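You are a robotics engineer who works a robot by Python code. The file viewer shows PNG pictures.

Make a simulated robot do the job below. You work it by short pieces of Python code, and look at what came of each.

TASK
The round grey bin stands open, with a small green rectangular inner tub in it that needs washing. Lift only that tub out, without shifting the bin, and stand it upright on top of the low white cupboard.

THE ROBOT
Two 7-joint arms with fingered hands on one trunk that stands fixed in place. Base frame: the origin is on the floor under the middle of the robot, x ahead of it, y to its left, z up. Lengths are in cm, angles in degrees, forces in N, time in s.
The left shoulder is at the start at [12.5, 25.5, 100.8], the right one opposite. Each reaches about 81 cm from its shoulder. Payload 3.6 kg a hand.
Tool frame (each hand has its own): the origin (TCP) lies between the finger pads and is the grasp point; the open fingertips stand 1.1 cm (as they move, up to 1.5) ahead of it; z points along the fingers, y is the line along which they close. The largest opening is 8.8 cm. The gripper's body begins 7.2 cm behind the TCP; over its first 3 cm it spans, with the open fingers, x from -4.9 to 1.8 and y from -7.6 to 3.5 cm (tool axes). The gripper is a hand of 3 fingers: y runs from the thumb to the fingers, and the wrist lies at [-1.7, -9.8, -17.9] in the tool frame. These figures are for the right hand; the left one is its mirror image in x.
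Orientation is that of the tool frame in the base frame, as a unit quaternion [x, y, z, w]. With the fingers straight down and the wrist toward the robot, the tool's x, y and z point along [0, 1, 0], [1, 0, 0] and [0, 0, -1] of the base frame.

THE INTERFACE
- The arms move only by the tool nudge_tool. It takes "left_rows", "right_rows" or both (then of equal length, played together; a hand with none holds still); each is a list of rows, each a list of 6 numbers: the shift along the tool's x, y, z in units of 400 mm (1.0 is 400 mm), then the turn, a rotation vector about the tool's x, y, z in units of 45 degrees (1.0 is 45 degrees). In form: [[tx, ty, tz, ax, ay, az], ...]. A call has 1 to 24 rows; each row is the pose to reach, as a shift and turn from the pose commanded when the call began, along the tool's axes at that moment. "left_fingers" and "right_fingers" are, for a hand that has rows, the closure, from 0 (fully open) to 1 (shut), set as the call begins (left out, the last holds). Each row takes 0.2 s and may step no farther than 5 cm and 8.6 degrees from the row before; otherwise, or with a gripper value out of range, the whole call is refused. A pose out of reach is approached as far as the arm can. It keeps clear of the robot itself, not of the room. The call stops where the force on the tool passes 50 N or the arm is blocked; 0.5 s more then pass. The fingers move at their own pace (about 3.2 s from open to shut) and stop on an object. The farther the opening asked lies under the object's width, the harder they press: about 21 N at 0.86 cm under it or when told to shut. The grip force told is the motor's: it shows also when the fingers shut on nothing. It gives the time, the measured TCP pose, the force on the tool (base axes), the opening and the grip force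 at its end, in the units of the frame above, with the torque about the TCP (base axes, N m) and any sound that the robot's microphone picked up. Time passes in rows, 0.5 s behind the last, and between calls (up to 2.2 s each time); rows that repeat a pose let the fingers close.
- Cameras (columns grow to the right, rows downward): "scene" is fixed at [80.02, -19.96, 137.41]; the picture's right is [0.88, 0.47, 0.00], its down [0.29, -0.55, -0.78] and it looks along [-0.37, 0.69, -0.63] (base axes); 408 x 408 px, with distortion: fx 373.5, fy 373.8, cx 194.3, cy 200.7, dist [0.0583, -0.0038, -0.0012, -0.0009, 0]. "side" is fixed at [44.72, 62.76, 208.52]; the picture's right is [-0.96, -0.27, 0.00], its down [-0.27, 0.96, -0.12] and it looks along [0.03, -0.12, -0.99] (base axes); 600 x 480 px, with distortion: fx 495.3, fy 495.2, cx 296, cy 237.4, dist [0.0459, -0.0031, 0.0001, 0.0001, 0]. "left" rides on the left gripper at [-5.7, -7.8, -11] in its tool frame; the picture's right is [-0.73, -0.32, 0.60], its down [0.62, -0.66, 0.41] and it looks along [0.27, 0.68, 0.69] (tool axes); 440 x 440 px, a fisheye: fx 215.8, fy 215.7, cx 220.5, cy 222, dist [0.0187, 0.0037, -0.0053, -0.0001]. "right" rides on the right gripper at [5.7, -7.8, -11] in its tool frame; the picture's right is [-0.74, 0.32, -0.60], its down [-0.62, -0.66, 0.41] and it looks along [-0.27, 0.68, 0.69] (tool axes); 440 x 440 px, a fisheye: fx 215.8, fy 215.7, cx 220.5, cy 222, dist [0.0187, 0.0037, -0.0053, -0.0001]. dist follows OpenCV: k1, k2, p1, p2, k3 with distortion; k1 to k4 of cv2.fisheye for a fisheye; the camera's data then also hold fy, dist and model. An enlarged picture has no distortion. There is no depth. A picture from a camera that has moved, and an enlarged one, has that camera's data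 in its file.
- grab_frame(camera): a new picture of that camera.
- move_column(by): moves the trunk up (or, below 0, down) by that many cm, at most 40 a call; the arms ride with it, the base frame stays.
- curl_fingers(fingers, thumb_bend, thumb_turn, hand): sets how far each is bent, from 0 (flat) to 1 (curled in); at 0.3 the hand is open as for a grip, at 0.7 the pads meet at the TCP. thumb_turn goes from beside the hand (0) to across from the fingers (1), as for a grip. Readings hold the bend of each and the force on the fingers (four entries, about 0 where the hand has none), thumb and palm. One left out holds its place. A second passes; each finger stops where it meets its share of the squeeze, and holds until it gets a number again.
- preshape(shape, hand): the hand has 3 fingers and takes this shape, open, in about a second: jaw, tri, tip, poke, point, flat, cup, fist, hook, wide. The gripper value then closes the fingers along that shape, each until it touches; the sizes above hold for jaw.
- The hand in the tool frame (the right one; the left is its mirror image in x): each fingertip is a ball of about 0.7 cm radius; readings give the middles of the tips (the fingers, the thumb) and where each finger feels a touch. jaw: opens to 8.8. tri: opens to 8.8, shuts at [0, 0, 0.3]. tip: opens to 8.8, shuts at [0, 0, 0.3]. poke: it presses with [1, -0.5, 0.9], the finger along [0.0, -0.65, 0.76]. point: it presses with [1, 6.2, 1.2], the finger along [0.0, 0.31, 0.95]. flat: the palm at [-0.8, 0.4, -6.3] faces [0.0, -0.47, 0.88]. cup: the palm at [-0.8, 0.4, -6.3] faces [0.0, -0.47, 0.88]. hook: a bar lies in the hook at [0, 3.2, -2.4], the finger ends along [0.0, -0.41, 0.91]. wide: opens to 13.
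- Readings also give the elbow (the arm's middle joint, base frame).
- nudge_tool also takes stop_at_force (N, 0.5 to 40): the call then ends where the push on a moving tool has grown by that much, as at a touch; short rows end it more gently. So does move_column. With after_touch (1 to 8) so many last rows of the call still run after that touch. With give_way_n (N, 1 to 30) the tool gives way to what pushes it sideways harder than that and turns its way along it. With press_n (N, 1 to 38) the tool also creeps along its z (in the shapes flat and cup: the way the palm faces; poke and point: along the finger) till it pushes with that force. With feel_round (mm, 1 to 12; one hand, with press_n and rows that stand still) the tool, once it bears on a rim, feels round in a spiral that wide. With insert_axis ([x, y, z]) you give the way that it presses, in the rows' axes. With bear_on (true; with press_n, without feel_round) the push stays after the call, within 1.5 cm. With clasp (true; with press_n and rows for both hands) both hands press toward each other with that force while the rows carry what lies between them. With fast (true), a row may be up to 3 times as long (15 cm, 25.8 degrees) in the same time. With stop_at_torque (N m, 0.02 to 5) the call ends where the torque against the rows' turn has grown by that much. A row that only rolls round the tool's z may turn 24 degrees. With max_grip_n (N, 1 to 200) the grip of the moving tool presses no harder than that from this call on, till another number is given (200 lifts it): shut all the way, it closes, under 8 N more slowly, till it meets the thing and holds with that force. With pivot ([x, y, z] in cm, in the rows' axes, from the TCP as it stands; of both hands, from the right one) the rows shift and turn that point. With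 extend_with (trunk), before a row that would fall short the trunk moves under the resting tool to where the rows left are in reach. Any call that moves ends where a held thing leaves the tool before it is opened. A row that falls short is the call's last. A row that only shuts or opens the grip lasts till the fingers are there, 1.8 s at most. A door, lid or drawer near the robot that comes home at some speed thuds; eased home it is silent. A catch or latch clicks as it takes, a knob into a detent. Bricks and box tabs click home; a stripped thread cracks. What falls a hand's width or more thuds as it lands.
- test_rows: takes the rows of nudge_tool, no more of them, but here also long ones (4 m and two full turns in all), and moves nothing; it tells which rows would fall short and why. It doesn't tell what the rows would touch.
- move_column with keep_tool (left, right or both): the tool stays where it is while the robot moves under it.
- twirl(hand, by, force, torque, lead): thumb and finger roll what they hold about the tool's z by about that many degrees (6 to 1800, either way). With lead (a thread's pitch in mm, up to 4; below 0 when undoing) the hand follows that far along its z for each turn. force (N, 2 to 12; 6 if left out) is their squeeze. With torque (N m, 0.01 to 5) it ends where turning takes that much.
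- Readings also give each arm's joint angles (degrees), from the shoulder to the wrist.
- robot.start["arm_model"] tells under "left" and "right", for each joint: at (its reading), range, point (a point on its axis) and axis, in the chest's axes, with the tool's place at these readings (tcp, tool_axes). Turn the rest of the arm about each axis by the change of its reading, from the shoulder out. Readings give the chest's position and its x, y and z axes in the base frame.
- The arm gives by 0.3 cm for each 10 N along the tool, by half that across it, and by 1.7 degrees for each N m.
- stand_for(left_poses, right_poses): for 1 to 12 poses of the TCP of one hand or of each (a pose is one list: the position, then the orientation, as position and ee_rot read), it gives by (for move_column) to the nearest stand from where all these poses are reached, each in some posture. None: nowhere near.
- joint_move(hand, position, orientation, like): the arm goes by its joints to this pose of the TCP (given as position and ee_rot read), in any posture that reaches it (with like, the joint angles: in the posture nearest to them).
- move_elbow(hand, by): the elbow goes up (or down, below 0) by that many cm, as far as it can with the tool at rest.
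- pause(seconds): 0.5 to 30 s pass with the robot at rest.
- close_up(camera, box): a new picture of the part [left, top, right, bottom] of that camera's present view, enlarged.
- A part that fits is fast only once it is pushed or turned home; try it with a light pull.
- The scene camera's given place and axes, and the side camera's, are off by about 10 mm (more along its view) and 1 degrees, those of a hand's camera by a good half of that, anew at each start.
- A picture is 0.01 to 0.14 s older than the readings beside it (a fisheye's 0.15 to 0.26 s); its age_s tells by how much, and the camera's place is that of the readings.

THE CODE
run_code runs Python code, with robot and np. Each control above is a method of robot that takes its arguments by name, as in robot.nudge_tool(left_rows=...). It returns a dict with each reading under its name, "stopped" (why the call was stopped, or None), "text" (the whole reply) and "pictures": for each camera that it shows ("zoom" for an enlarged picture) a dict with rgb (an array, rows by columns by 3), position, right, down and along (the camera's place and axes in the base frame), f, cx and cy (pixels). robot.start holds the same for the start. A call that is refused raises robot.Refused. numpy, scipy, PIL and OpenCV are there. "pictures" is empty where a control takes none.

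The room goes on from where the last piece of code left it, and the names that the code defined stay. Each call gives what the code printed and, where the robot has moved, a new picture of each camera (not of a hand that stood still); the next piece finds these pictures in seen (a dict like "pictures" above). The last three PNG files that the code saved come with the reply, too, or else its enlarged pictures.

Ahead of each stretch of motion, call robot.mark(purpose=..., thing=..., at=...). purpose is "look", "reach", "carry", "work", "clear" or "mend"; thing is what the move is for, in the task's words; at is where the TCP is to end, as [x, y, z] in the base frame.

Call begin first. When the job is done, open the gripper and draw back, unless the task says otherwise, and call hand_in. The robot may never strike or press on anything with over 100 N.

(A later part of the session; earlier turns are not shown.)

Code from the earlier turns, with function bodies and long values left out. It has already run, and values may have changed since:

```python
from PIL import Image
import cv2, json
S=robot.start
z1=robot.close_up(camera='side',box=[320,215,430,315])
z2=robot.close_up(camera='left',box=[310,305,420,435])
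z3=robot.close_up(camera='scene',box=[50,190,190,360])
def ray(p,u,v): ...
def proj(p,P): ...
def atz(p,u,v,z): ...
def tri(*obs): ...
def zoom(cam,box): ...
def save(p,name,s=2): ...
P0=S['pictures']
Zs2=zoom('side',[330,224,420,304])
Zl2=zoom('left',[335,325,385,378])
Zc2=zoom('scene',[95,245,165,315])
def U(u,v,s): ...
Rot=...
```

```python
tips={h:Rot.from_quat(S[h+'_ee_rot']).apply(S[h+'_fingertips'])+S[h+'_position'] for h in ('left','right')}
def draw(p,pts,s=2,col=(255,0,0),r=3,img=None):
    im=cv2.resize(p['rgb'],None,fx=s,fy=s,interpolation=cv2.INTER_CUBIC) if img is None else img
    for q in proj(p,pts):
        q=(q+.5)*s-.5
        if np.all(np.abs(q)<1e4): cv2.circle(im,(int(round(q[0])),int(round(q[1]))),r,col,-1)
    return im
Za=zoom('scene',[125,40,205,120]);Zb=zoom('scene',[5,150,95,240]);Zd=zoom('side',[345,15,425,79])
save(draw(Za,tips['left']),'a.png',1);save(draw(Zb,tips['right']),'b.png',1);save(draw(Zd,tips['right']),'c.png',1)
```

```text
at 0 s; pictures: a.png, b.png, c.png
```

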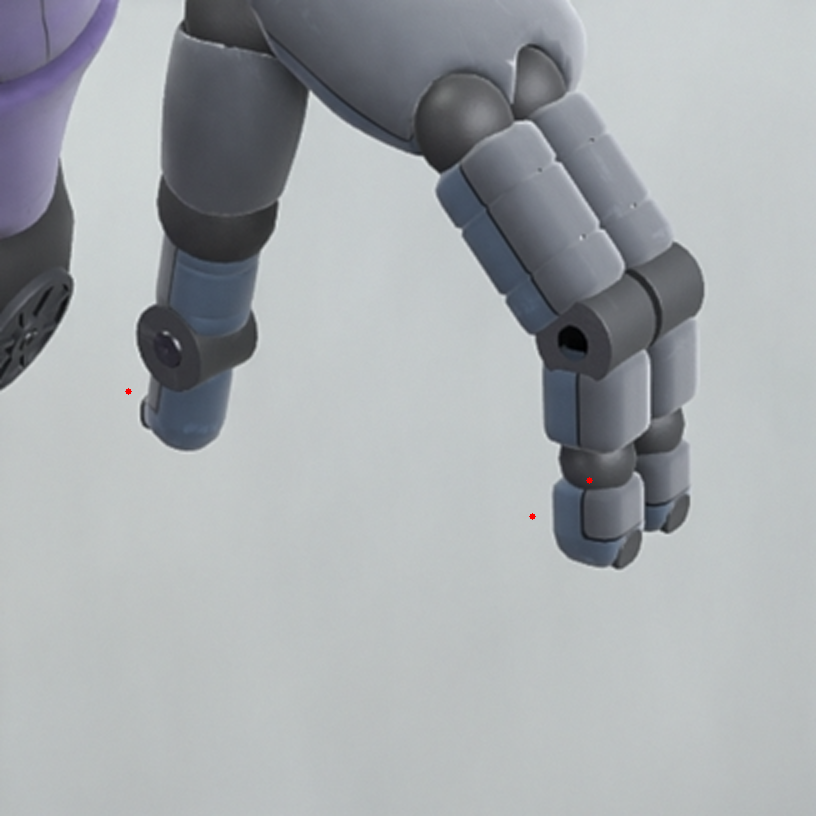

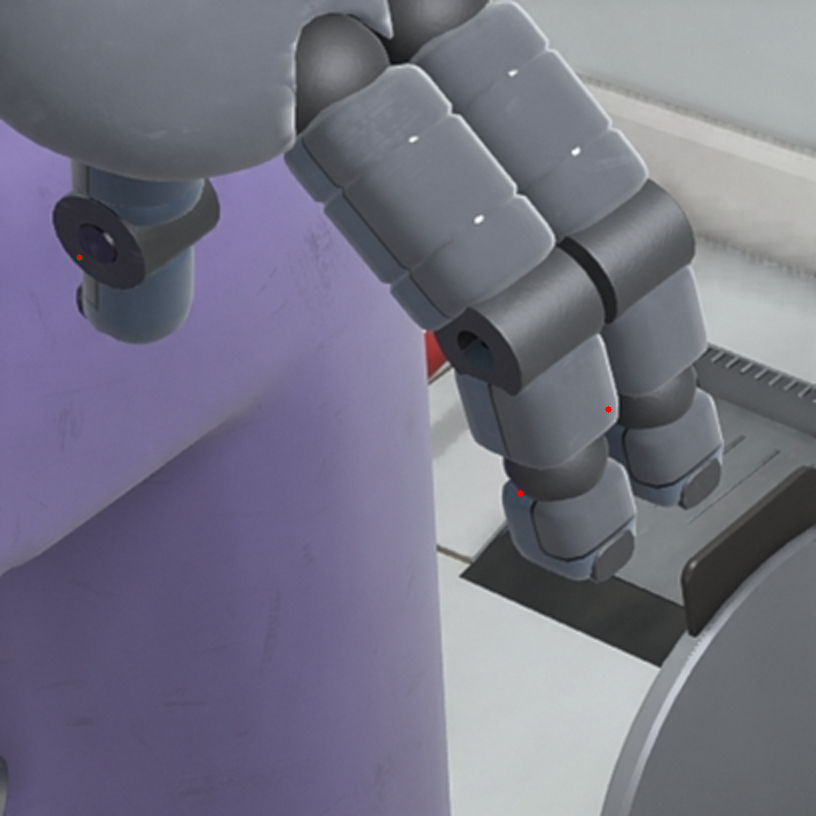

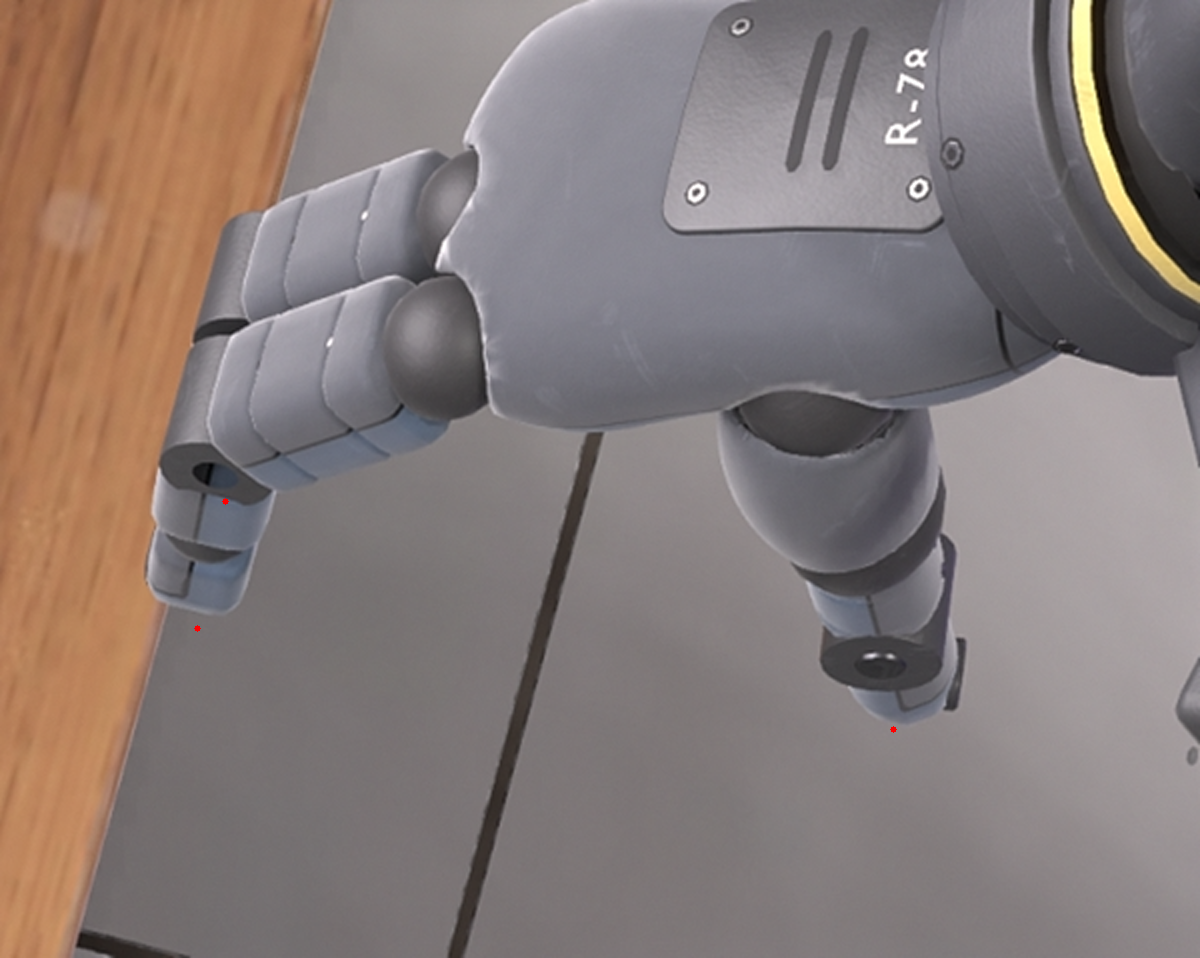

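```python
from scipy.optimize import least_squares
cams=['scene','side','left','right']
def corr(p,c):
    # c: 3 shift (cam axes), 3 rot (cam axes, deg)
    M=np.stack([p['right'],p['down'],p['along']],1)
    q=dict(p);q['position']=np.array(p['position'])+M@c[:3]
    M2=M@Rot.from_rotvec(np.radians(c[3:6])).as_matrix()
    q['right'],q['down'],q['along']=M2.T
    return q
obs=[] # cam,pic,key,uv,sigma_px
def add(cam,pic,s,d,sig):
    for k,(u,v) in d.items(): obs.append((cam,pic,k,np.array(U(u,v,s)),sig))
add('side',P0['side'],2.5,{(1,2):(757,883),(0,2):(994,951),(-1,1):(1288,777),(-1,0):(1339,547),(1,0):(875,427),(1,-1):(934,210),'A':(839,323),'B':(466,223),'C':(637,1064),'D':(235,954),'E':(867,214),'F':(499,118),'K':(611,115)},.6)
add('scene',P0['scene'],3,{'B':(1103,1140),'C':(826,344),'E':(298,981)},.7)
add('scene',Zc2,2,{(0,2):(674,66),(0,1):(77,768),'A':(528,374)},2.5)
add('left',P0['left'],3,{(1,2):(843,1072),(0,2):(929,1259),(1,0):(1222,820),'A':(1166,573),'B':(848,341),'C':(411,1078),'E':(1267,466),'F':(931,281),'K':(1027,290)},.6)
add('right',P0['right'],3,{(1,0):(280,975),(1,-1):(477,1091),(1,-2):(645,1162),(1,-3):(775,1203),'A':(309,722),'B':(600,421),'E':(478,848),'F':(689,503),'K':(680,590)},.6)
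add('scene',Za,2,{'tl0':(597,533),'tl1':(653,498),'tl2':(187,411)},4)
add('scene',Zb,2,{'tr0':(660,455),'tr1':(570,530),'tr2':(136,294)},5)
add('side',Zd,2,{'tr0':(202,558),'tr2':(903,668)},5)
add('left',P0['left'],3,{'tl0':(625,633),'tl1':(577,675)},2)
add('right',P0['right'],3,{'tr0':(718,632),'tr1':(768,675)},2)
names=['A','B','C','D','E','F','K']
init=np.array([[47,17,79],[87,17,79],[47,97,79],[87,97,79],[47,7,85],[87,7,85],[75,3,85]],float)
def unpack(x):
    C={c:x[6*i:6*i+6] for i,c in enumerate(cams)};g=x[24:28];L=dict(zip(names,x[28:].reshape(-1,3)));return C,g,L
def res(x):
    C,g,L=unpack(x);r=[]
    for cam,pic,k,uv,sig in obs:
        if isinstance(k,tuple):
            a=np.radians(g[2]);v=np.array(k)*g[3];P=[g[0]+np.cos(a)*v[0]-np.sin(a)*v[1],g[1]+np.sin(a)*v[0]+np.cos(a)*v[1],0]
        elif k[0]=='t': P=tips['left' if k[1]=='l' else 'right'][int(k[2])]
        else: P=L[k]
        r+=list((proj(corr(pic,C[cam]),P)[0]-uv)/sig)
    for c in cams:
        s=1 if c in('scene','side') else .55
        r+=list(C[c]/(s*np.array([.7,.7,1.2,.7,.7,.7])))
    r+=[(L[k][2]-L['A'][2])/.1 for k in 'BCD']+[(L[k][2]-L['E'][2])/.1 for k in 'FK']
    return np.array(r)
x0=np.r_[np.zeros(24),-2,5,0,40,init.ravel()]
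sol=least_squares(res,x0,loss='soft_l1');CC,g,L=unpack(sol.x)
np.set_printoptions(precision=2,suppress=True,linewidth=150)
print(CC,g,L,sep='\n');print(res(sol.x)[:2*len(obs)].reshape(-1,2).T)
```

```text
{'scene': array([-0.03, -0.6 ,  0.6 , -0.1 , -1.  ,  0.29]), 'side': array([ 0.06,  0.28, -0.23, -0.34, -0.18,  0.3 ]), 'left': array([ 0.26, -0.44, -0.89, -0.51, -0.23, -0.58]), 'right': array([-0.49,  0.02,  0.27,  0.09, -0.31, -0.38])}
[-3.09  4.91  0.09 40.02]
{'A': array([46.63, 17.35, 79.93]), 'B': array([88.39, 17.28, 79.97]), 'C': array([46.6 , 96.59, 79.93]), 'D': array([88.46, 96.82, 79.93]), 'E': array([46.78,  5.05, 80.02]), 'F': array([88.17,  4.98, 79.98]), 'K': array([76.61,  1.41, 80.04])}
[[-0.72 -0.76 -0.16 -0.21  1.39  0.46  0.16 -0.22  0.19 -0.    0.1   0.45 -0.14 -0.41 -0.17  0.8   0.29 -0.26  0.05  0.24 -0.21 -0.25  0.02 -0.31
  -0.03  0.69 -0.72 -0.45 -0.53  0.46  0.55 -1.04  0.02 -0.06  0.17  0.13  0.04 -0.5  -0.3  -0.02  0.27  0.42 -0.17  0.07 -0.3   1.1   0.6  -0.43
  -0.37]
 [ 0.7  -0.19  0.19 -0.78 -0.61 -0.01  0.05  0.09  0.22  0.    1.04  0.29  0.04  0.62  0.31  0.16  0.02  0.22 -0.4   1.36 -0.05  0.74 -0.61  0.72
  -0.44 -0.38 -1.3   0.22  0.28  0.12 -0.07 -1.24  0.08 -0.27  0.26  0.07  0.71 -0.15 -0.39 -0.25 -0.77  0.34  0.22 -0.08 -1.35  0.41  0.13 -0.97
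  -0.2 ]]
at 0 s; pictures: none, as the robot has not moved
```

```python
def C_(p,cam): return corr(p,CC[cam])
cs,cl,cc=C_(Zs2,'side'),C_(Zl2,'left'),C_(Zc2,'scene')
from scipy.spatial import cKDTree
th=np.linspace(0,2*np.pi,2000)
def circ(x): return np.stack([x[0]+x[3]*np.cos(th),x[1]+x[3]*np.sin(th),x[2]+0*th],1)
def fitcurve(fun,x0,data,**kw):
    def r(x):
        P=fun(x);o=[]
        for p,pts in data:
            q=proj(p,P);pts=np.array(pts,float);d,i=cKDTree(q).query(pts);i=np.clip(i,1,len(q)-2)
            t=q[i+1]-q[i-1];t/=np.linalg.norm(t,axis=1)[:,None]+1e-9
            e=pts-q[i];o+=list(e[:,0]*t[:,1]-e[:,1]*t[:,0])
        return np.array(o)
    s=least_squares(r,x0,loss='soft_l1',**kw);return s.x,np.sqrt(np.mean(s.fun**2))
H=lambda l,s=2:[U(u,v,s) for u,v in l]
binrim,e=fitcurve(circ,[20,45,35,12],[(cs,H([(227,470),(650,61),(660,903),(330,203),(308,718),(900,820),(900,160)])),(cc,H([(63,470),(520,96),(420,754),(690,125),(130,635),(300,150)])),(cl,H([(230,44),(500,135),(760,345),(160,712),(355,876),(40,118),(30,515)]))])
print('bin rim',binrim,e)
teal,e=fitcurve(circ,[20,45,20,10],[(cs,H([(885,520),(570,192),(570,843),(800,738),(330,290),(850,375)])),(cl,H([(80,250),(270,88),(723,530),(540,708),(670,665),(130,140),(600,265)])),(cc,H([(248,685),(300,610),(365,557)]))])
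print('teal',teal,e)
def green_contour(p):
    im=cv2.GaussianBlur(p['rgb'],(3,3),0).astype(float)
    m=((im[...,1]-im[...,2]>14)&(im[...,1]-im[...,0]>10)).astype(np.uint8)
    m=cv2.morphologyEx(m,cv2.MORPH_OPEN,np.ones((3,3),np.uint8))
    c=max(cv2.findContours(m,cv2.RETR_EXTERNAL,cv2.CHAIN_APPROX_NONE)[0],key=cv2.contourArea)
    return c[:,0,:].astype(float)
def rr2(a,b,r,n=150):
    o=[]
    cs_=[(a-r,b-r),(-(a-r),b-r),(-(a-r),-(b-r)),(a-r,-(b-r))]
    for k,(cx,cy) in enumerate(cs_):
        t=np.linspace(k*np.pi/2,(k+1)*np.pi/2,n);arc=np.stack([cx+r*np.cos(t),cy+r*np.sin(t)],1);o.append(arc)
        nx,ny=cs_[(k+1)%4];e=np.array([nx+r*np.cos(t[-1]),ny+r*np.sin(t[-1])])
        o.append(np.linspace(arc[-1],e,2*n)[1:-1])
    return np.vstack(o)
def rr(x):
    q=rr2(x[6],x[7],x[8]);return Rot.from_rotvec(np.radians(x[3:6])).apply(np.c_[q,0*q[:,0]])+x[:3]
gs,gl=green_contour(cs)[::12],green_contour(cl)[::12]
gc=H([(265,692),(300,648),(370,557),(430,487),(470,451),(500,428),(525,419)])
tub,e=fitcurve(rr,[21,45,25,0,0,0,6,8,3],[(cs,gs),(cl,gl),(cc,gc*4)]);print('tub',tub,e)
tub2,e=fitcurve(lambda x:rr(np.r_[x[:3],0,0,x[3:]]),[21,45,25,0,6,8,3],[(cs,gs),(cl,gl),(cc,gc*4)]);print('tub level',tub2,e)
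for p,n in ((cs,'a'),(cl,'b'),(cc,'c')):
    im=draw(p,rr(tub)[::15],r=2);im=draw(p,circ(binrim)[::20],img=im,col=(255,255,0),r=2);im=draw(p,circ(teal)[::20],img=im,col=(255,0,255),r=2);save(im,n+'.png',1)
```

```text
bin rim [20.1  44.61 34.58 12.3 ] 1.7206767814029456
teal [19.92 44.59 16.63 10.49] 1.2417072503809925
tub [20.01 44.53 21.6   2.4   4.51 -0.26  6.55  8.96  4.3 ] 1.2232912773823417
tub level [20.04 44.57 22.12  0.3   6.56  8.91  4.25] 1.3700560157603248
at 0 s; pictures: a.png, b.png, c.png
```

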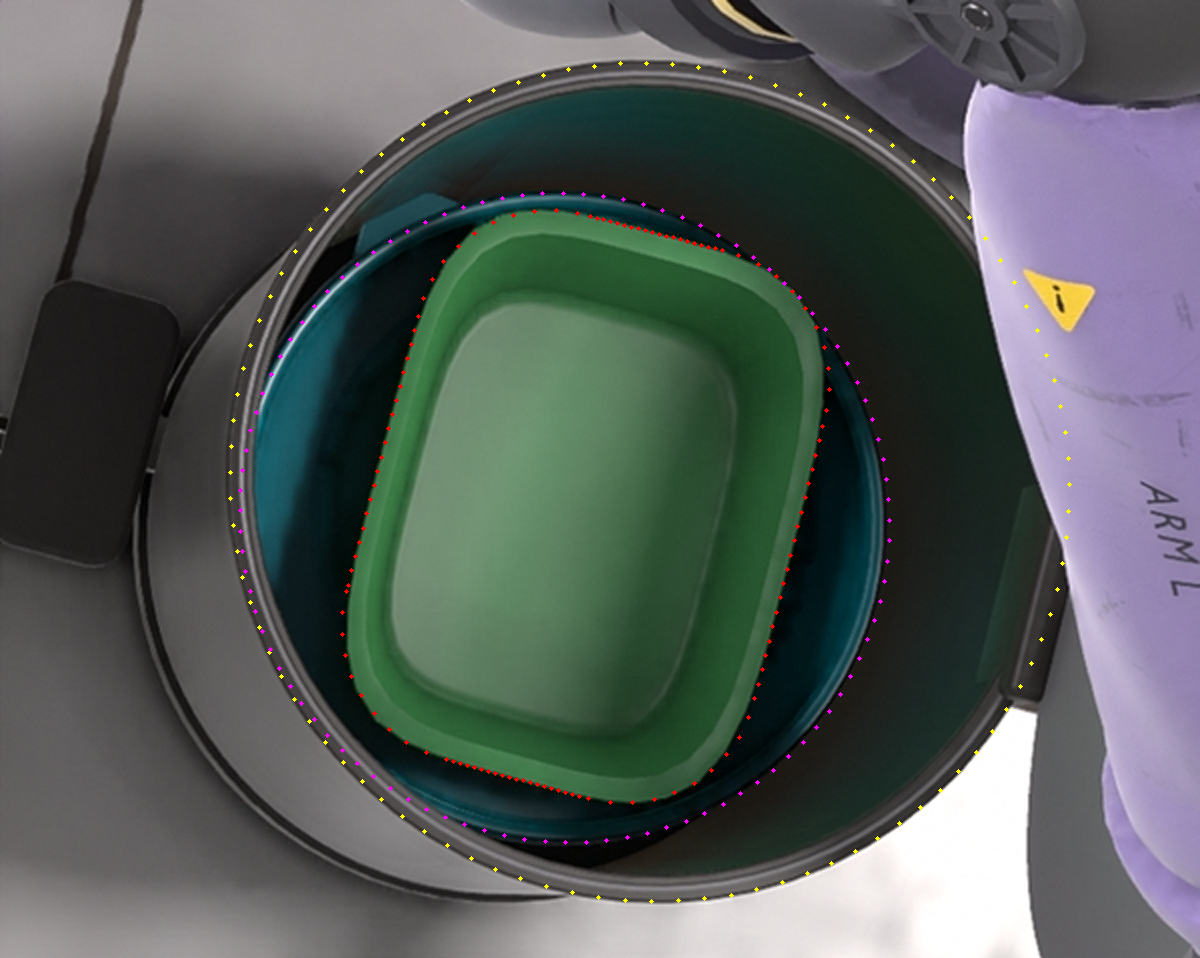

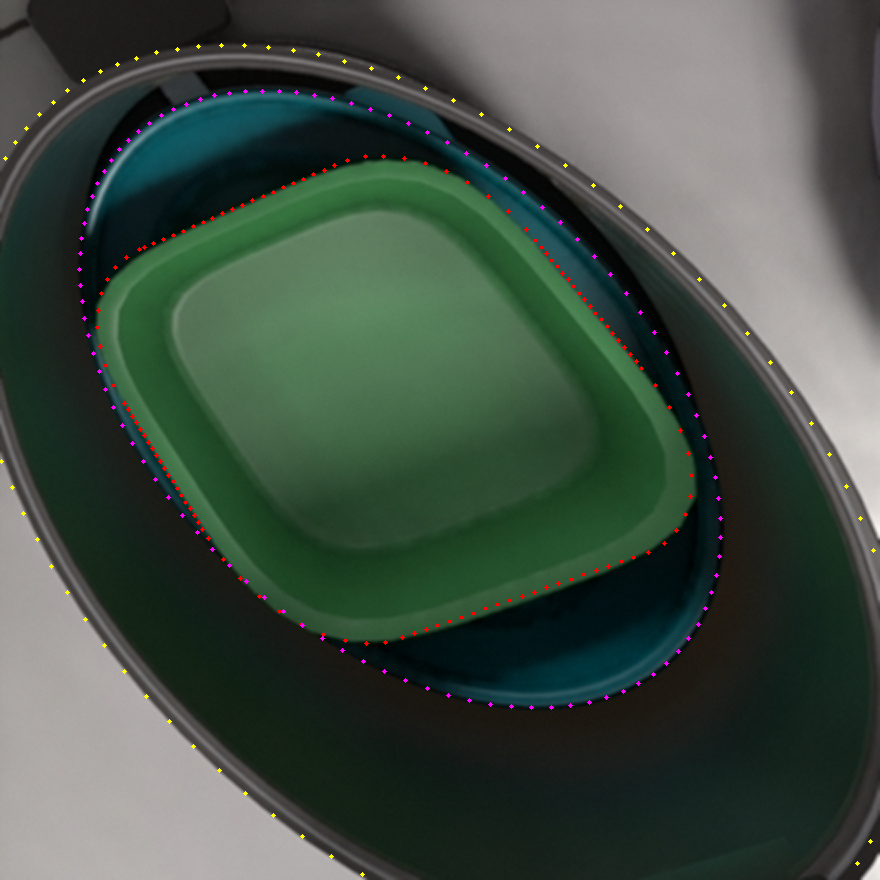

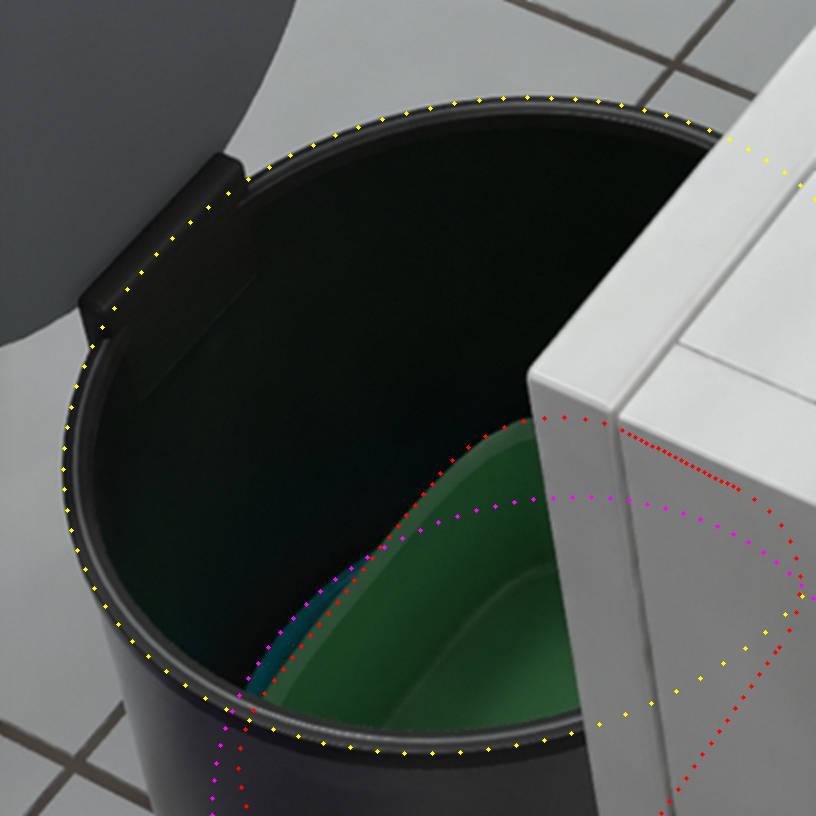

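```python
def se(x,n=2000):
    t=np.linspace(0,2*np.pi,n);e=x[6]
    r=(np.abs(np.cos(t)/x[4])**e+np.abs(np.sin(t)/x[5])**e)**(-1/e)
    q=np.c_[r*np.cos(t),r*np.sin(t),0*t];return Rot.from_euler('z',x[3],degrees=True).apply(q)+x[:3]
rim,e=fitcurve(se,[20,44.6,22,0,6.5,9,4],[(cs,gs),(cl,gl),(cc,gc*4)]);print('rim outer',rim,e)
rin,e=fitcurve(se,[20,44.6,22,0,6,8.3,4],[(cs,H([(368,640),(395,455),(450,295),(540,234),(650,254),(770,305),(803,375),(775,555),(715,725),(635,780),(520,757),(405,712)])),(cl,H([(118,325),(240,228),(390,176),(520,262),(666,470),(520,583),(365,620),(195,492)])),(cc,H([(285,700),(340,620),(420,520),(480,462),(525,440)])*2)]);print('rim inner',rin,e)
flo,e=fitcurve(se,[20,44.6,17,0,5,7.2,4],[(cs,H([(388,620),(412,460),(455,330),(530,290),(620,305),(715,355),(738,410),(718,545),(675,690),(610,738),(510,722),(415,683)])),(cl,H([(168,325),(260,245),(380,208),(500,285),(600,435),(490,522),(365,550),(235,462)])),(cc,H([(385,725),(440,655),(490,598),(545,566)])*2)]);print('floor',flo,e)
bi,e=fitcurve(circ,[20,45,35,11],[(cs,H([(253,470),(650,87),(660,877),(350,220),(330,705),(885,800),(885,180)])),(cc,H([(92,470),(520,122),(420,731),(680,143),(150,622),(310,172)]))]);print('bin inner',bi,e)
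# finger joints in left tool frame
Rl=Rot.from_quat(S['left_ee_rot']);pl=np.array(S['left_position'])
ca=C_(Za,'scene')
def ontool(p,u,v,xt,R=Rl,pos=pl):
    o,d=ray(p,*U(u,v,2));o=R.inv().apply(o-pos);d=R.inv().apply(d);return o+d*(xt-o[0])/d[0]
for n,(u,v,xt) in {'MCP':(464,120,-1),'PIPside':(572,341,-2),'DIP':(597,460,-1),'tip':(597,533,-1),'thIP':(167,346,-1),'thMCP':(217,210,0),'thtip':(187,411,0)}.items(): print(n,ontool(ca,u,v,xt))
Ps={c:C_(P0[c],c) for c in cams}
gl_,e=fitcurve(circ,[57,27,90,4],[(Ps['side'],H([(671,355),(749,355),(710,316),(710,394)],2.5)),(Ps['scene'],H([(584,692),(710,692),(647,649),(647,736)],3)),(Ps['left'],H([(868,492),(987,475),(935,433),(920,531)],3)),(Ps['right'],H([(275,410),(407,420),(335,365),(348,465)],3))]);print('glass',gl_,e)
bw,e=fitcurve(circ,[60,47,88,9],[(Ps['side'],H([(538,550),(730,550),(635,457),(635,645)],2.5)),(Ps['scene'],H([(668,530),(924,545),(790,468),(790,614)],3)),(Ps['left'],H([(794,630),(720,551),(640,798)],3))]);print('bowl',bw,e)
print('cable',[atz(Ps['side'],*U(u,v,2.5),80.3) for u,v in [(405,470),(397,530),(400,600),(424,690)]],[atz(Ps['scene'],*U(u,v,3),80.3) for u,v in [(1140,757),(1130,735),(1123,650),(1062,540)]])
print('switch',tri((Ps['side'],*U(583,777,2.5)),(Ps['scene'],*U(868,444,3))))
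Ze=zoom('scene',[60,195,140,285]);Zf=zoom('right',[0,250,50,335]);Zg=zoom('left',[320,360,430,440])
save(Ze,'a.png');save(Zf,'b.png');save(Zg,'c.png')
```

```text
rim outer [20.04 44.58 22.15  0.21  6.62  8.91  3.93] 1.0043172570389867
rim inner [20.01 44.63 22.05  0.96  6.08  8.21  3.83] 1.252486102523319
floor [20.   44.58 17.13  1.15  5.05  6.96  3.73] 1.5026384952524543
bin inner [20.12 44.65 34.35 11.54] 0.9847312179028271
MCP [-1.    2.54 -7.01]
PIPside [-2.    5.28 -3.74]
DIP [-1.    5.14 -1.11]
tip [-1.    5.09  0.34]
thIP [-1.   -4.67 -1.64]
thMCP [ 0.   -3.89 -4.12]
thtip [ 0.   -5.09  0.1 ]
glass [57.92 27.13 89.26  3.95] 0.39754229754541126
bowl [60.   47.91 88.72  9.37] 0.1827963286464511
cable [array([86.7 , 45.03, 80.3 ]), array([85.63, 51.38, 80.3 ]), array([83.15, 58.36, 80.3 ]), array([78.  , 66.66, 80.3 ])] [array([86.43, 45.56, 80.3 ]), array([85.54, 47.44, 80.3 ]), array([83.76, 56.61, 80.3 ]), array([77.08, 69.21, 80.3 ])]
switch (array([59.18, 70.64, 84.23]), [0.07, 0.07])
at 0 s; pictures: a.png, b.png, c.png
```

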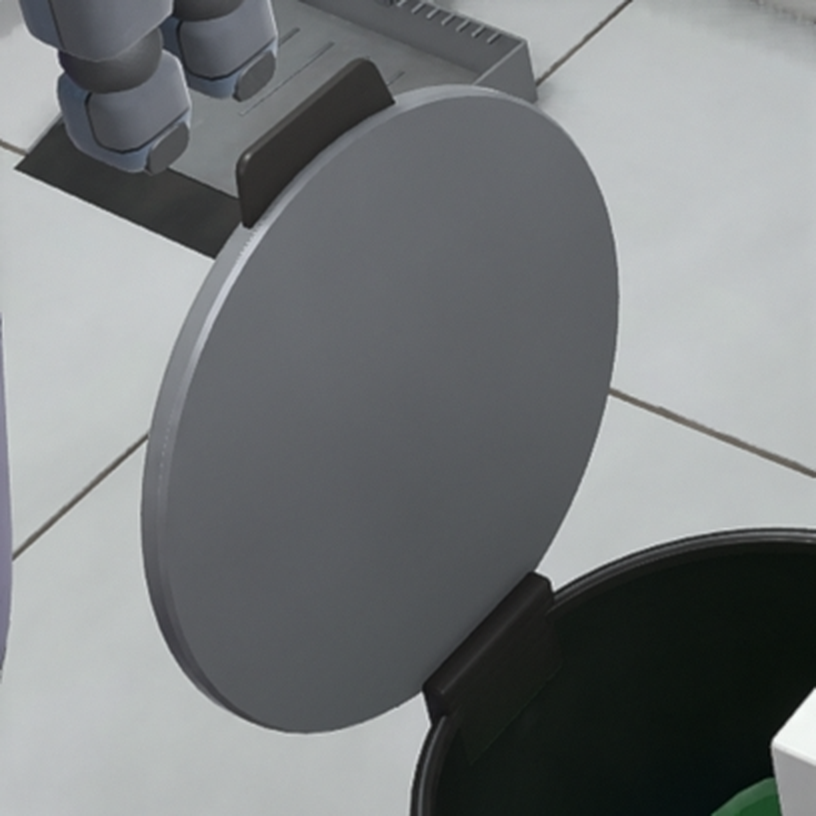

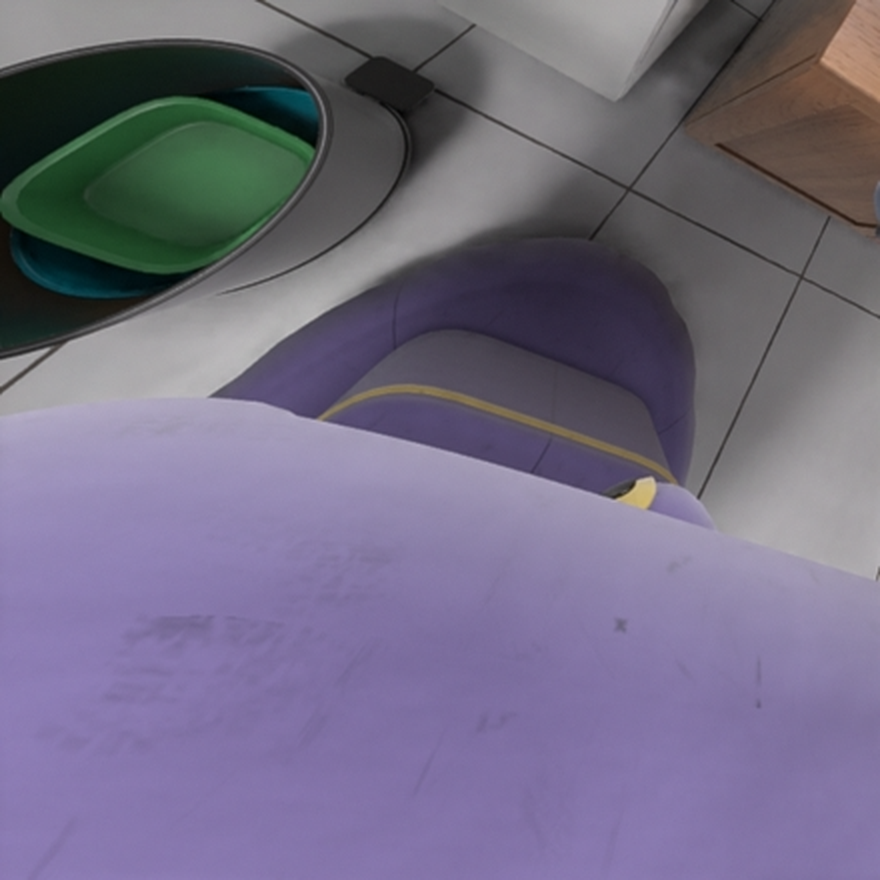

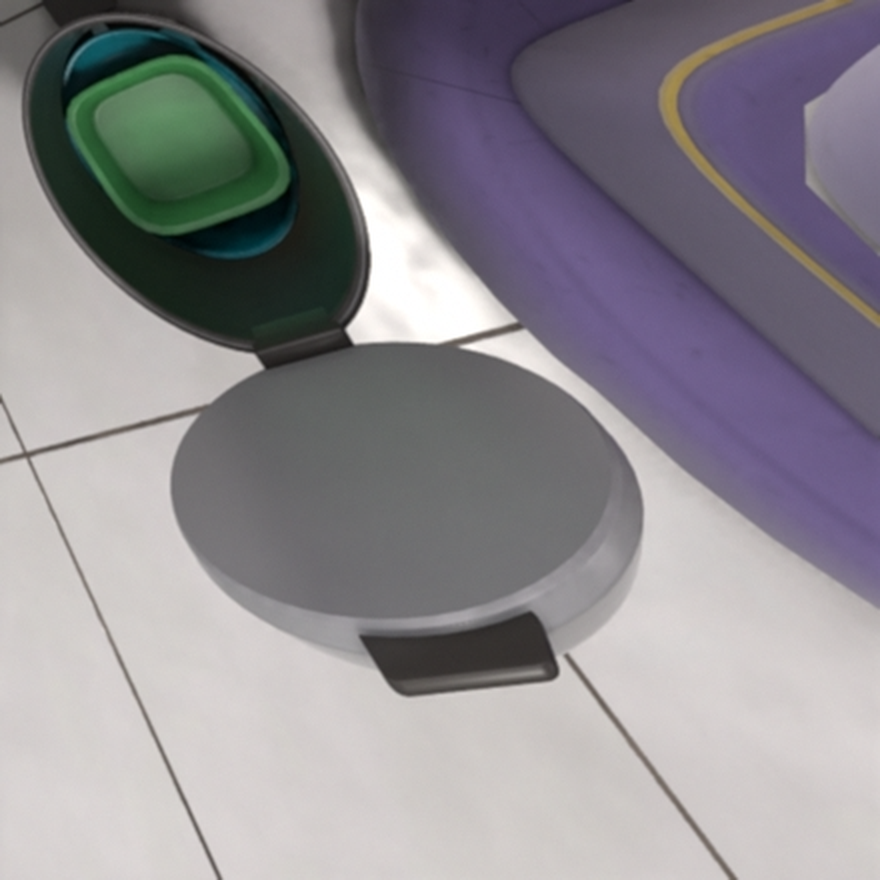

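```python
ce,cf,cg=C_(Ze,'scene'),C_(Zf,'right'),C_(Zg,'left')
def lid(x):
    a=np.radians(x[4]);u=np.array([np.sin(a),0,np.cos(a)]);return x[:3]+x[3]*(np.outer(np.cos(th),u)+np.outer(np.sin(th),[0,1,0]))
ld,e=fitcurve(lid,[7,44.6,48,12.3,0],[(ce,H([(619,300),(580,150),(470,97),(250,245),(160,520),(215,690),(310,733),(580,500)])),(cg,H([(170,490),(210,405),(400,343),(560,395),(615,480),(560,575),(380,620),(230,577)]))]);print('lid',ld,e,lid(ld)[0])
print('tab',tri((ce,*U(362,60,2)),(cg,*U(400,690,2))),tri((ce,*U(243,155,2)),(cg,*U(556,672,2))))
im=draw(cf,se(rim)[::20],r=1);im=draw(cf,se(flo)[::20],r=1,img=im);im=draw(cf,circ(binrim)[::20],r=1,img=im);save(im,'a.png',1)
print('handle',tri((Ps['side'],*U(787,652,2.5)),(Ps['left'],*U(808,940,3))))
print('sill',tri((Ps['side'],*U(108,958,2.5)),(Ps['left'],*U(130,640,3))))
qd=[2**-.5,2**-.5,0,0];Rd=Rot.from_quat(qd)
def ori(tilt=0,yaw=0,roll=0): # tilt>0: top of the hand goes toward the fingers' side
    return Rot.from_euler('z',yaw,degrees=True)*Rot.from_euler('y',tilt,degrees=True)*Rot.from_euler('x',roll,degrees=True)*Rd
def pose(p,R): return [float(v) for v in list(p)+list(R.as_quat())]
for p,R in [([26,44.6,20],ori()),([26,44.6,20],ori(8)),([26,44.6,45],ori(8)),([26,44.6,65],ori(8)),([78,29,84],ori()),([78,29,84],ori(8)),([78,29,96],ori(8)),([62,86,84],ori(8)),([55,70,84],ori(8,90))]:
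    try: print(p,robot.stand_for(left_poses=[pose(p,R)]))
    except Exception as ex: print(ex)
```

```text
lid [ 6.75 44.59 47.29 12.32 -4.37] 1.5949623970122768 [ 5.81 44.59 59.58]
tab (array([ 5.31, 47.5 , 61.79]), [0.14, 0.14]) (array([ 5.53, 41.17, 62.25]), [0.14, 0.14])
handle (array([42.84, 52.55, 75.05]), [0.07, 0.07])
sill (array([ 84.07,  89.34, 117.79]), [0.07, 0.07])
[26, 44.6, 20] {'stopped': None, 'text': 'by: -10.0', 'by': -10.0, 'pictures': {}}
[26, 44.6, 20] {'stopped': None, 'text': 'by: -10.0', 'by': -10.0, 'pictures': {}}
[26, 44.6, 45] {'stopped': None, 'text': 'by: 0.0', 'by': 0.0, 'pictures': {}}
[26, 44.6, 65] {'stopped': None, 'text': 'by: 0.0', 'by': 0.0, 'pictures': {}}
[78, 29, 84] {'stopped': None, 'text': 'by: -10.0', 'by': -10.0, 'pictures': {}}
[78, 29, 84] {'stopped': None, 'text': 'by: -10.0', 'by': -10.0, 'pictures': {}}
[78, 29, 96] {'stopped': None, 'text': 'by: None', 'by': None, 'pictures': {}}
[62, 86, 84] {'stopped': None, 'text': 'by: None', 'by': None, 'pictures': {}}
[55, 70, 84] {'stopped': None, 'text': 'by: -10.0', 'by': -10.0, 'pictures': {}}
at 0 s; pictures: scene, side, a.png
```

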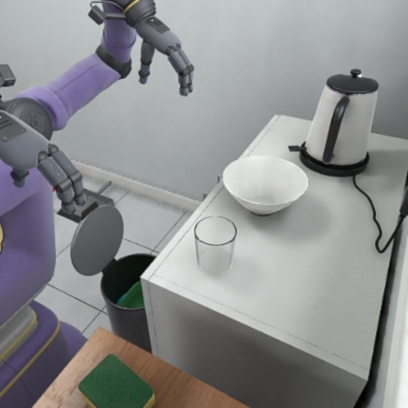

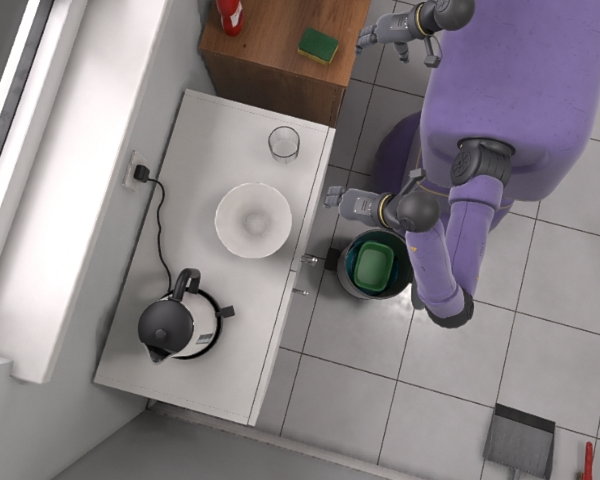

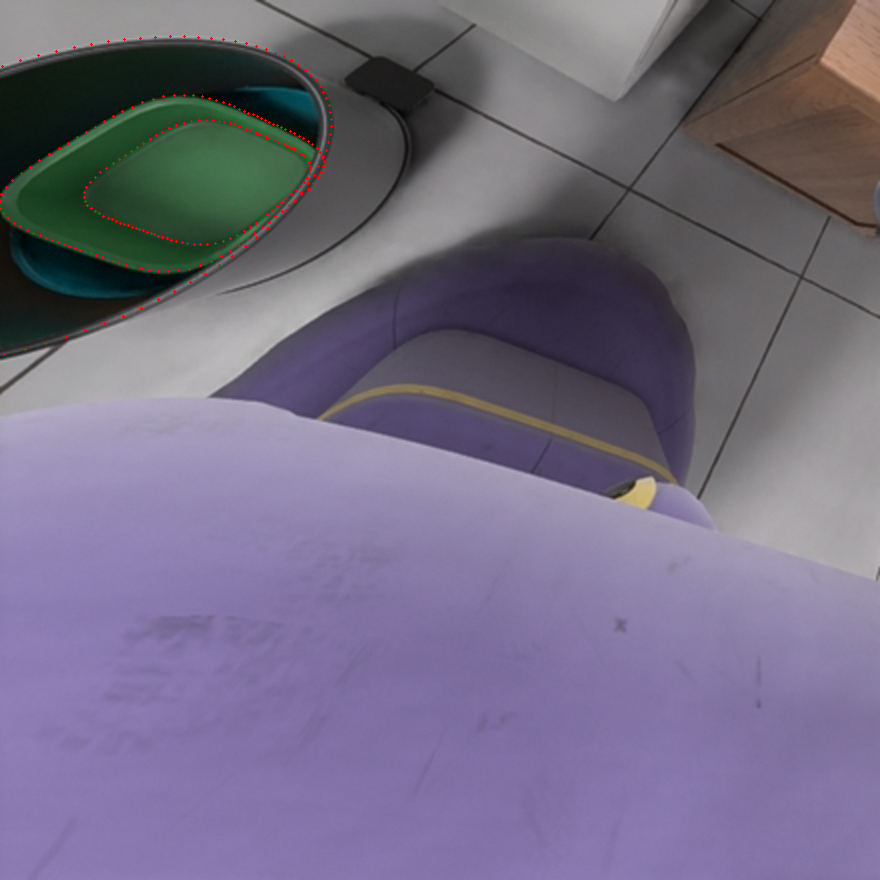

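```python
import time
W=np.array([1.7,-9.8,-17.9])
def pose_w(w,R): return pose(np.array(w)-R.apply(W),R)
t=time.time()
for z in (60,80,100,120):
    print('z',z,[(x,robot.stand_for(left_poses=[pose_w([x,30,z],ori(-40))])['by']) for x in range(60,96,3)])
for x in (0,15,30):
    print('x',x,[(z,robot.stand_for(left_poses=[pose_w([x,46,z],ori(25))])['by']) for z in range(50,24,-2)])
print(time.time()-t)
```

```text
z 60 [(60, -10.0), (63, -10.0), (66, None), (69, None), (72, None), (75, None), (78, None), (81, None), (84, None), (87, None), (90, None), (93, None)]
z 80 [(60, -10.0), (63, -10.0), (66, -10.0), (69, -10.0), (72, -10.0), (75, None), (78, None), (81, None), (84, None), (87, None), (90, None), (93, None)]
z 100 [(60, 0.0), (63, -10.0), (66, -10.0), (69, -10.0), (72, -10.0), (75, None), (78, None), (81, None), (84, None), (87, None), (90, None), (93, None)]
z 120 [(60, 0.0), (63, 0.0), (66, 0.0), (69, None), (72, None), (75, None), (78, None), (81, None), (84, None), (87, None), (90, None), (93, None)]
x 0 [(50, -10.0), (48, -10.0), (46, -10.0), (44, -10.0), (42, -10.0), (40, -10.0), (38, None), (36, None), (34, None), (32, None), (30, None), (28, None), (26, None)]
x 15 [(50, -10.0), (48, -10.0), (46, -10.0), (44, -10.0), (42, -10.0), (40, -10.0), (38, -10.0), (36, None), (34, None), (32, None), (30, None), (28, None), (26, None)]
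x 30 [(50, -10.0), (48, -10.0), (46, -10.0), (44, -10.0), (42, -10.0), (40, -10.0), (38, None), (36, None), (34, None), (32, None), (30, None), (28, None), (26, None)]
8.717610359191895
at 0 s; pictures: scene, side
```

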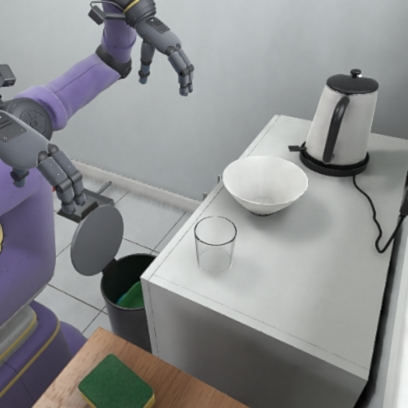

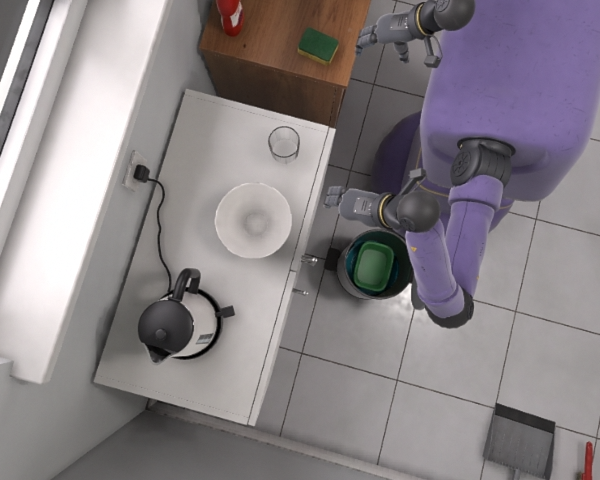

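```python
AM=S['arm_model']['left']
q_at=np.array(AM['at']);rng=np.array(AM['range']);apt=np.array(AM['point']);aax=np.array(AM['axis'])
def fk(q,ch):
    cp,cR=ch
    R=np.eye(3);t=np.zeros(3);pts=[]
    for i in range(7):
        pts.append(R@apt[i]+t)
        Ri=Rot.from_rotvec(aax[i]/np.linalg.norm(aax[i])*np.radians(q[i]-q_at[i])).as_matrix()
        t=t+R@(apt[i]-Ri@apt[i]);R=R@Ri
    tcp=R@np.array(AM['tcp'])+t;Rt=R@np.array(AM['tool_axes']).T
    return cp+cR@tcp,Rot.from_matrix(cR@Rt),np.array(pts)@cR.T+cp
def chest(r): return np.array(r['chest position']),np.array(r['chest axes']).T
ch0=chest(S);p,R,pts=fk(S['left_joint angles'],ch0);print(p,R.as_quat(),pts)
def ik(p,R,ch,q0,elbow=None,w=.02):
    def r(q):
        pp,RR,pts=fk(q,ch);o=list(pp-p)+list((RR*R.inv()).as_rotvec()*30)
        o+=list((pts[3]-elbow)*w) if elbow is not None else list((q-q0)*.002)
        return o
    s=least_squares(r,np.clip(q0,rng[:,0]+.1,rng[:,1]-.1),bounds=(rng[:,0],rng[:,1]));return s.x,np.linalg.norm(s.fun[:6])
ch1=(np.array([15.8,0.23,89.15]),Rot.from_euler('y',23,degrees=True).as_matrix())
q0=np.array(S['left_joint angles'])
for z in (60,50,42,30,20):
    q,e=ik(np.array([26,44.6,z]),ori(4),ch1,np.array([30,70,80,80,100,-30,30.]),elbow=np.array([18,60,80]));print(z,q,e,fk(q,ch1)[2][[3,5]].ravel())
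def rows_for(p0,R0,poses):
    return [[float(v) for v in list(R0.inv().apply(np.array(p)-p0)/40)+list(np.degrees((R0.inv()*R).as_rotvec())/45)] for p,R in poses]
r=robot.test_rows(left_rows=rows_for(pl,Rl,[([34,52,90],ori()),([30,52,70],ori()),([26,44.6,52],ori(4))]));print({k:v for k,v in r.items() if k!='pictures'})
```

```text
[ 38.12  42.25 108.47] [ 0.71  0.71  0.   -0.  ] [[ 12.53  18.73 100.72]
 [ 12.53  25.53 100.72]
 [ 12.34  34.87 101.25]
 [ 13.52  56.57 104.94]
 [ 18.75  54.2  112.72]
 [ 28.33  43.91 126.36]
 [ 31.64  43.91 121.97]]
60 [-66.    26.05  61.8  144.    73.25 -42.38 -10.34] 0.9653949623965413 [-9.58 41.54 86.66 17.47 47.35 78.12]
50 [-66.    39.21  38.37 134.1   40.44 -24.34  13.17] 0.02041063141299657 [-5.69 46.66 85.84 17.51 46.27 68.52]
42 [-66.    66.24  15.83 120.5  -37.86 -22.18 102.31] 0.02011798568576927 [ 5.51 54.41 85.57 17.49 46.26 60.51]
30 [ 26.44  72.21 -94.25  94.36 -59.47 -39.72 144.09] 0.002357905797865762 [17.85 54.37 76.33 17.49 46.27 48.53]
20 [  -9.13   33.29  -12.64   63.2   164.     -6.31 -128.72] 0.015812098711513765 [ 5.73 42.15 64.66 17.5  46.28 38.54]
{'stopped': None, 'text': 'every row is in reach\nleft fingertips at the last pose, as now bent (base frame): [[31.1, 43.5, 51.5], [31.1, 45.5, 51.5], [20.9, 44.5, 52.3]]', 'every row is in reach': '', 'left fingertips at the last pose, as now bent (base frame)': [[31.1, 43.5, 51.5], [31.1, 45.5, 51.5], [20.9, 44.5, 52.3]]}
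at 0 s; pictures: scene, side
```

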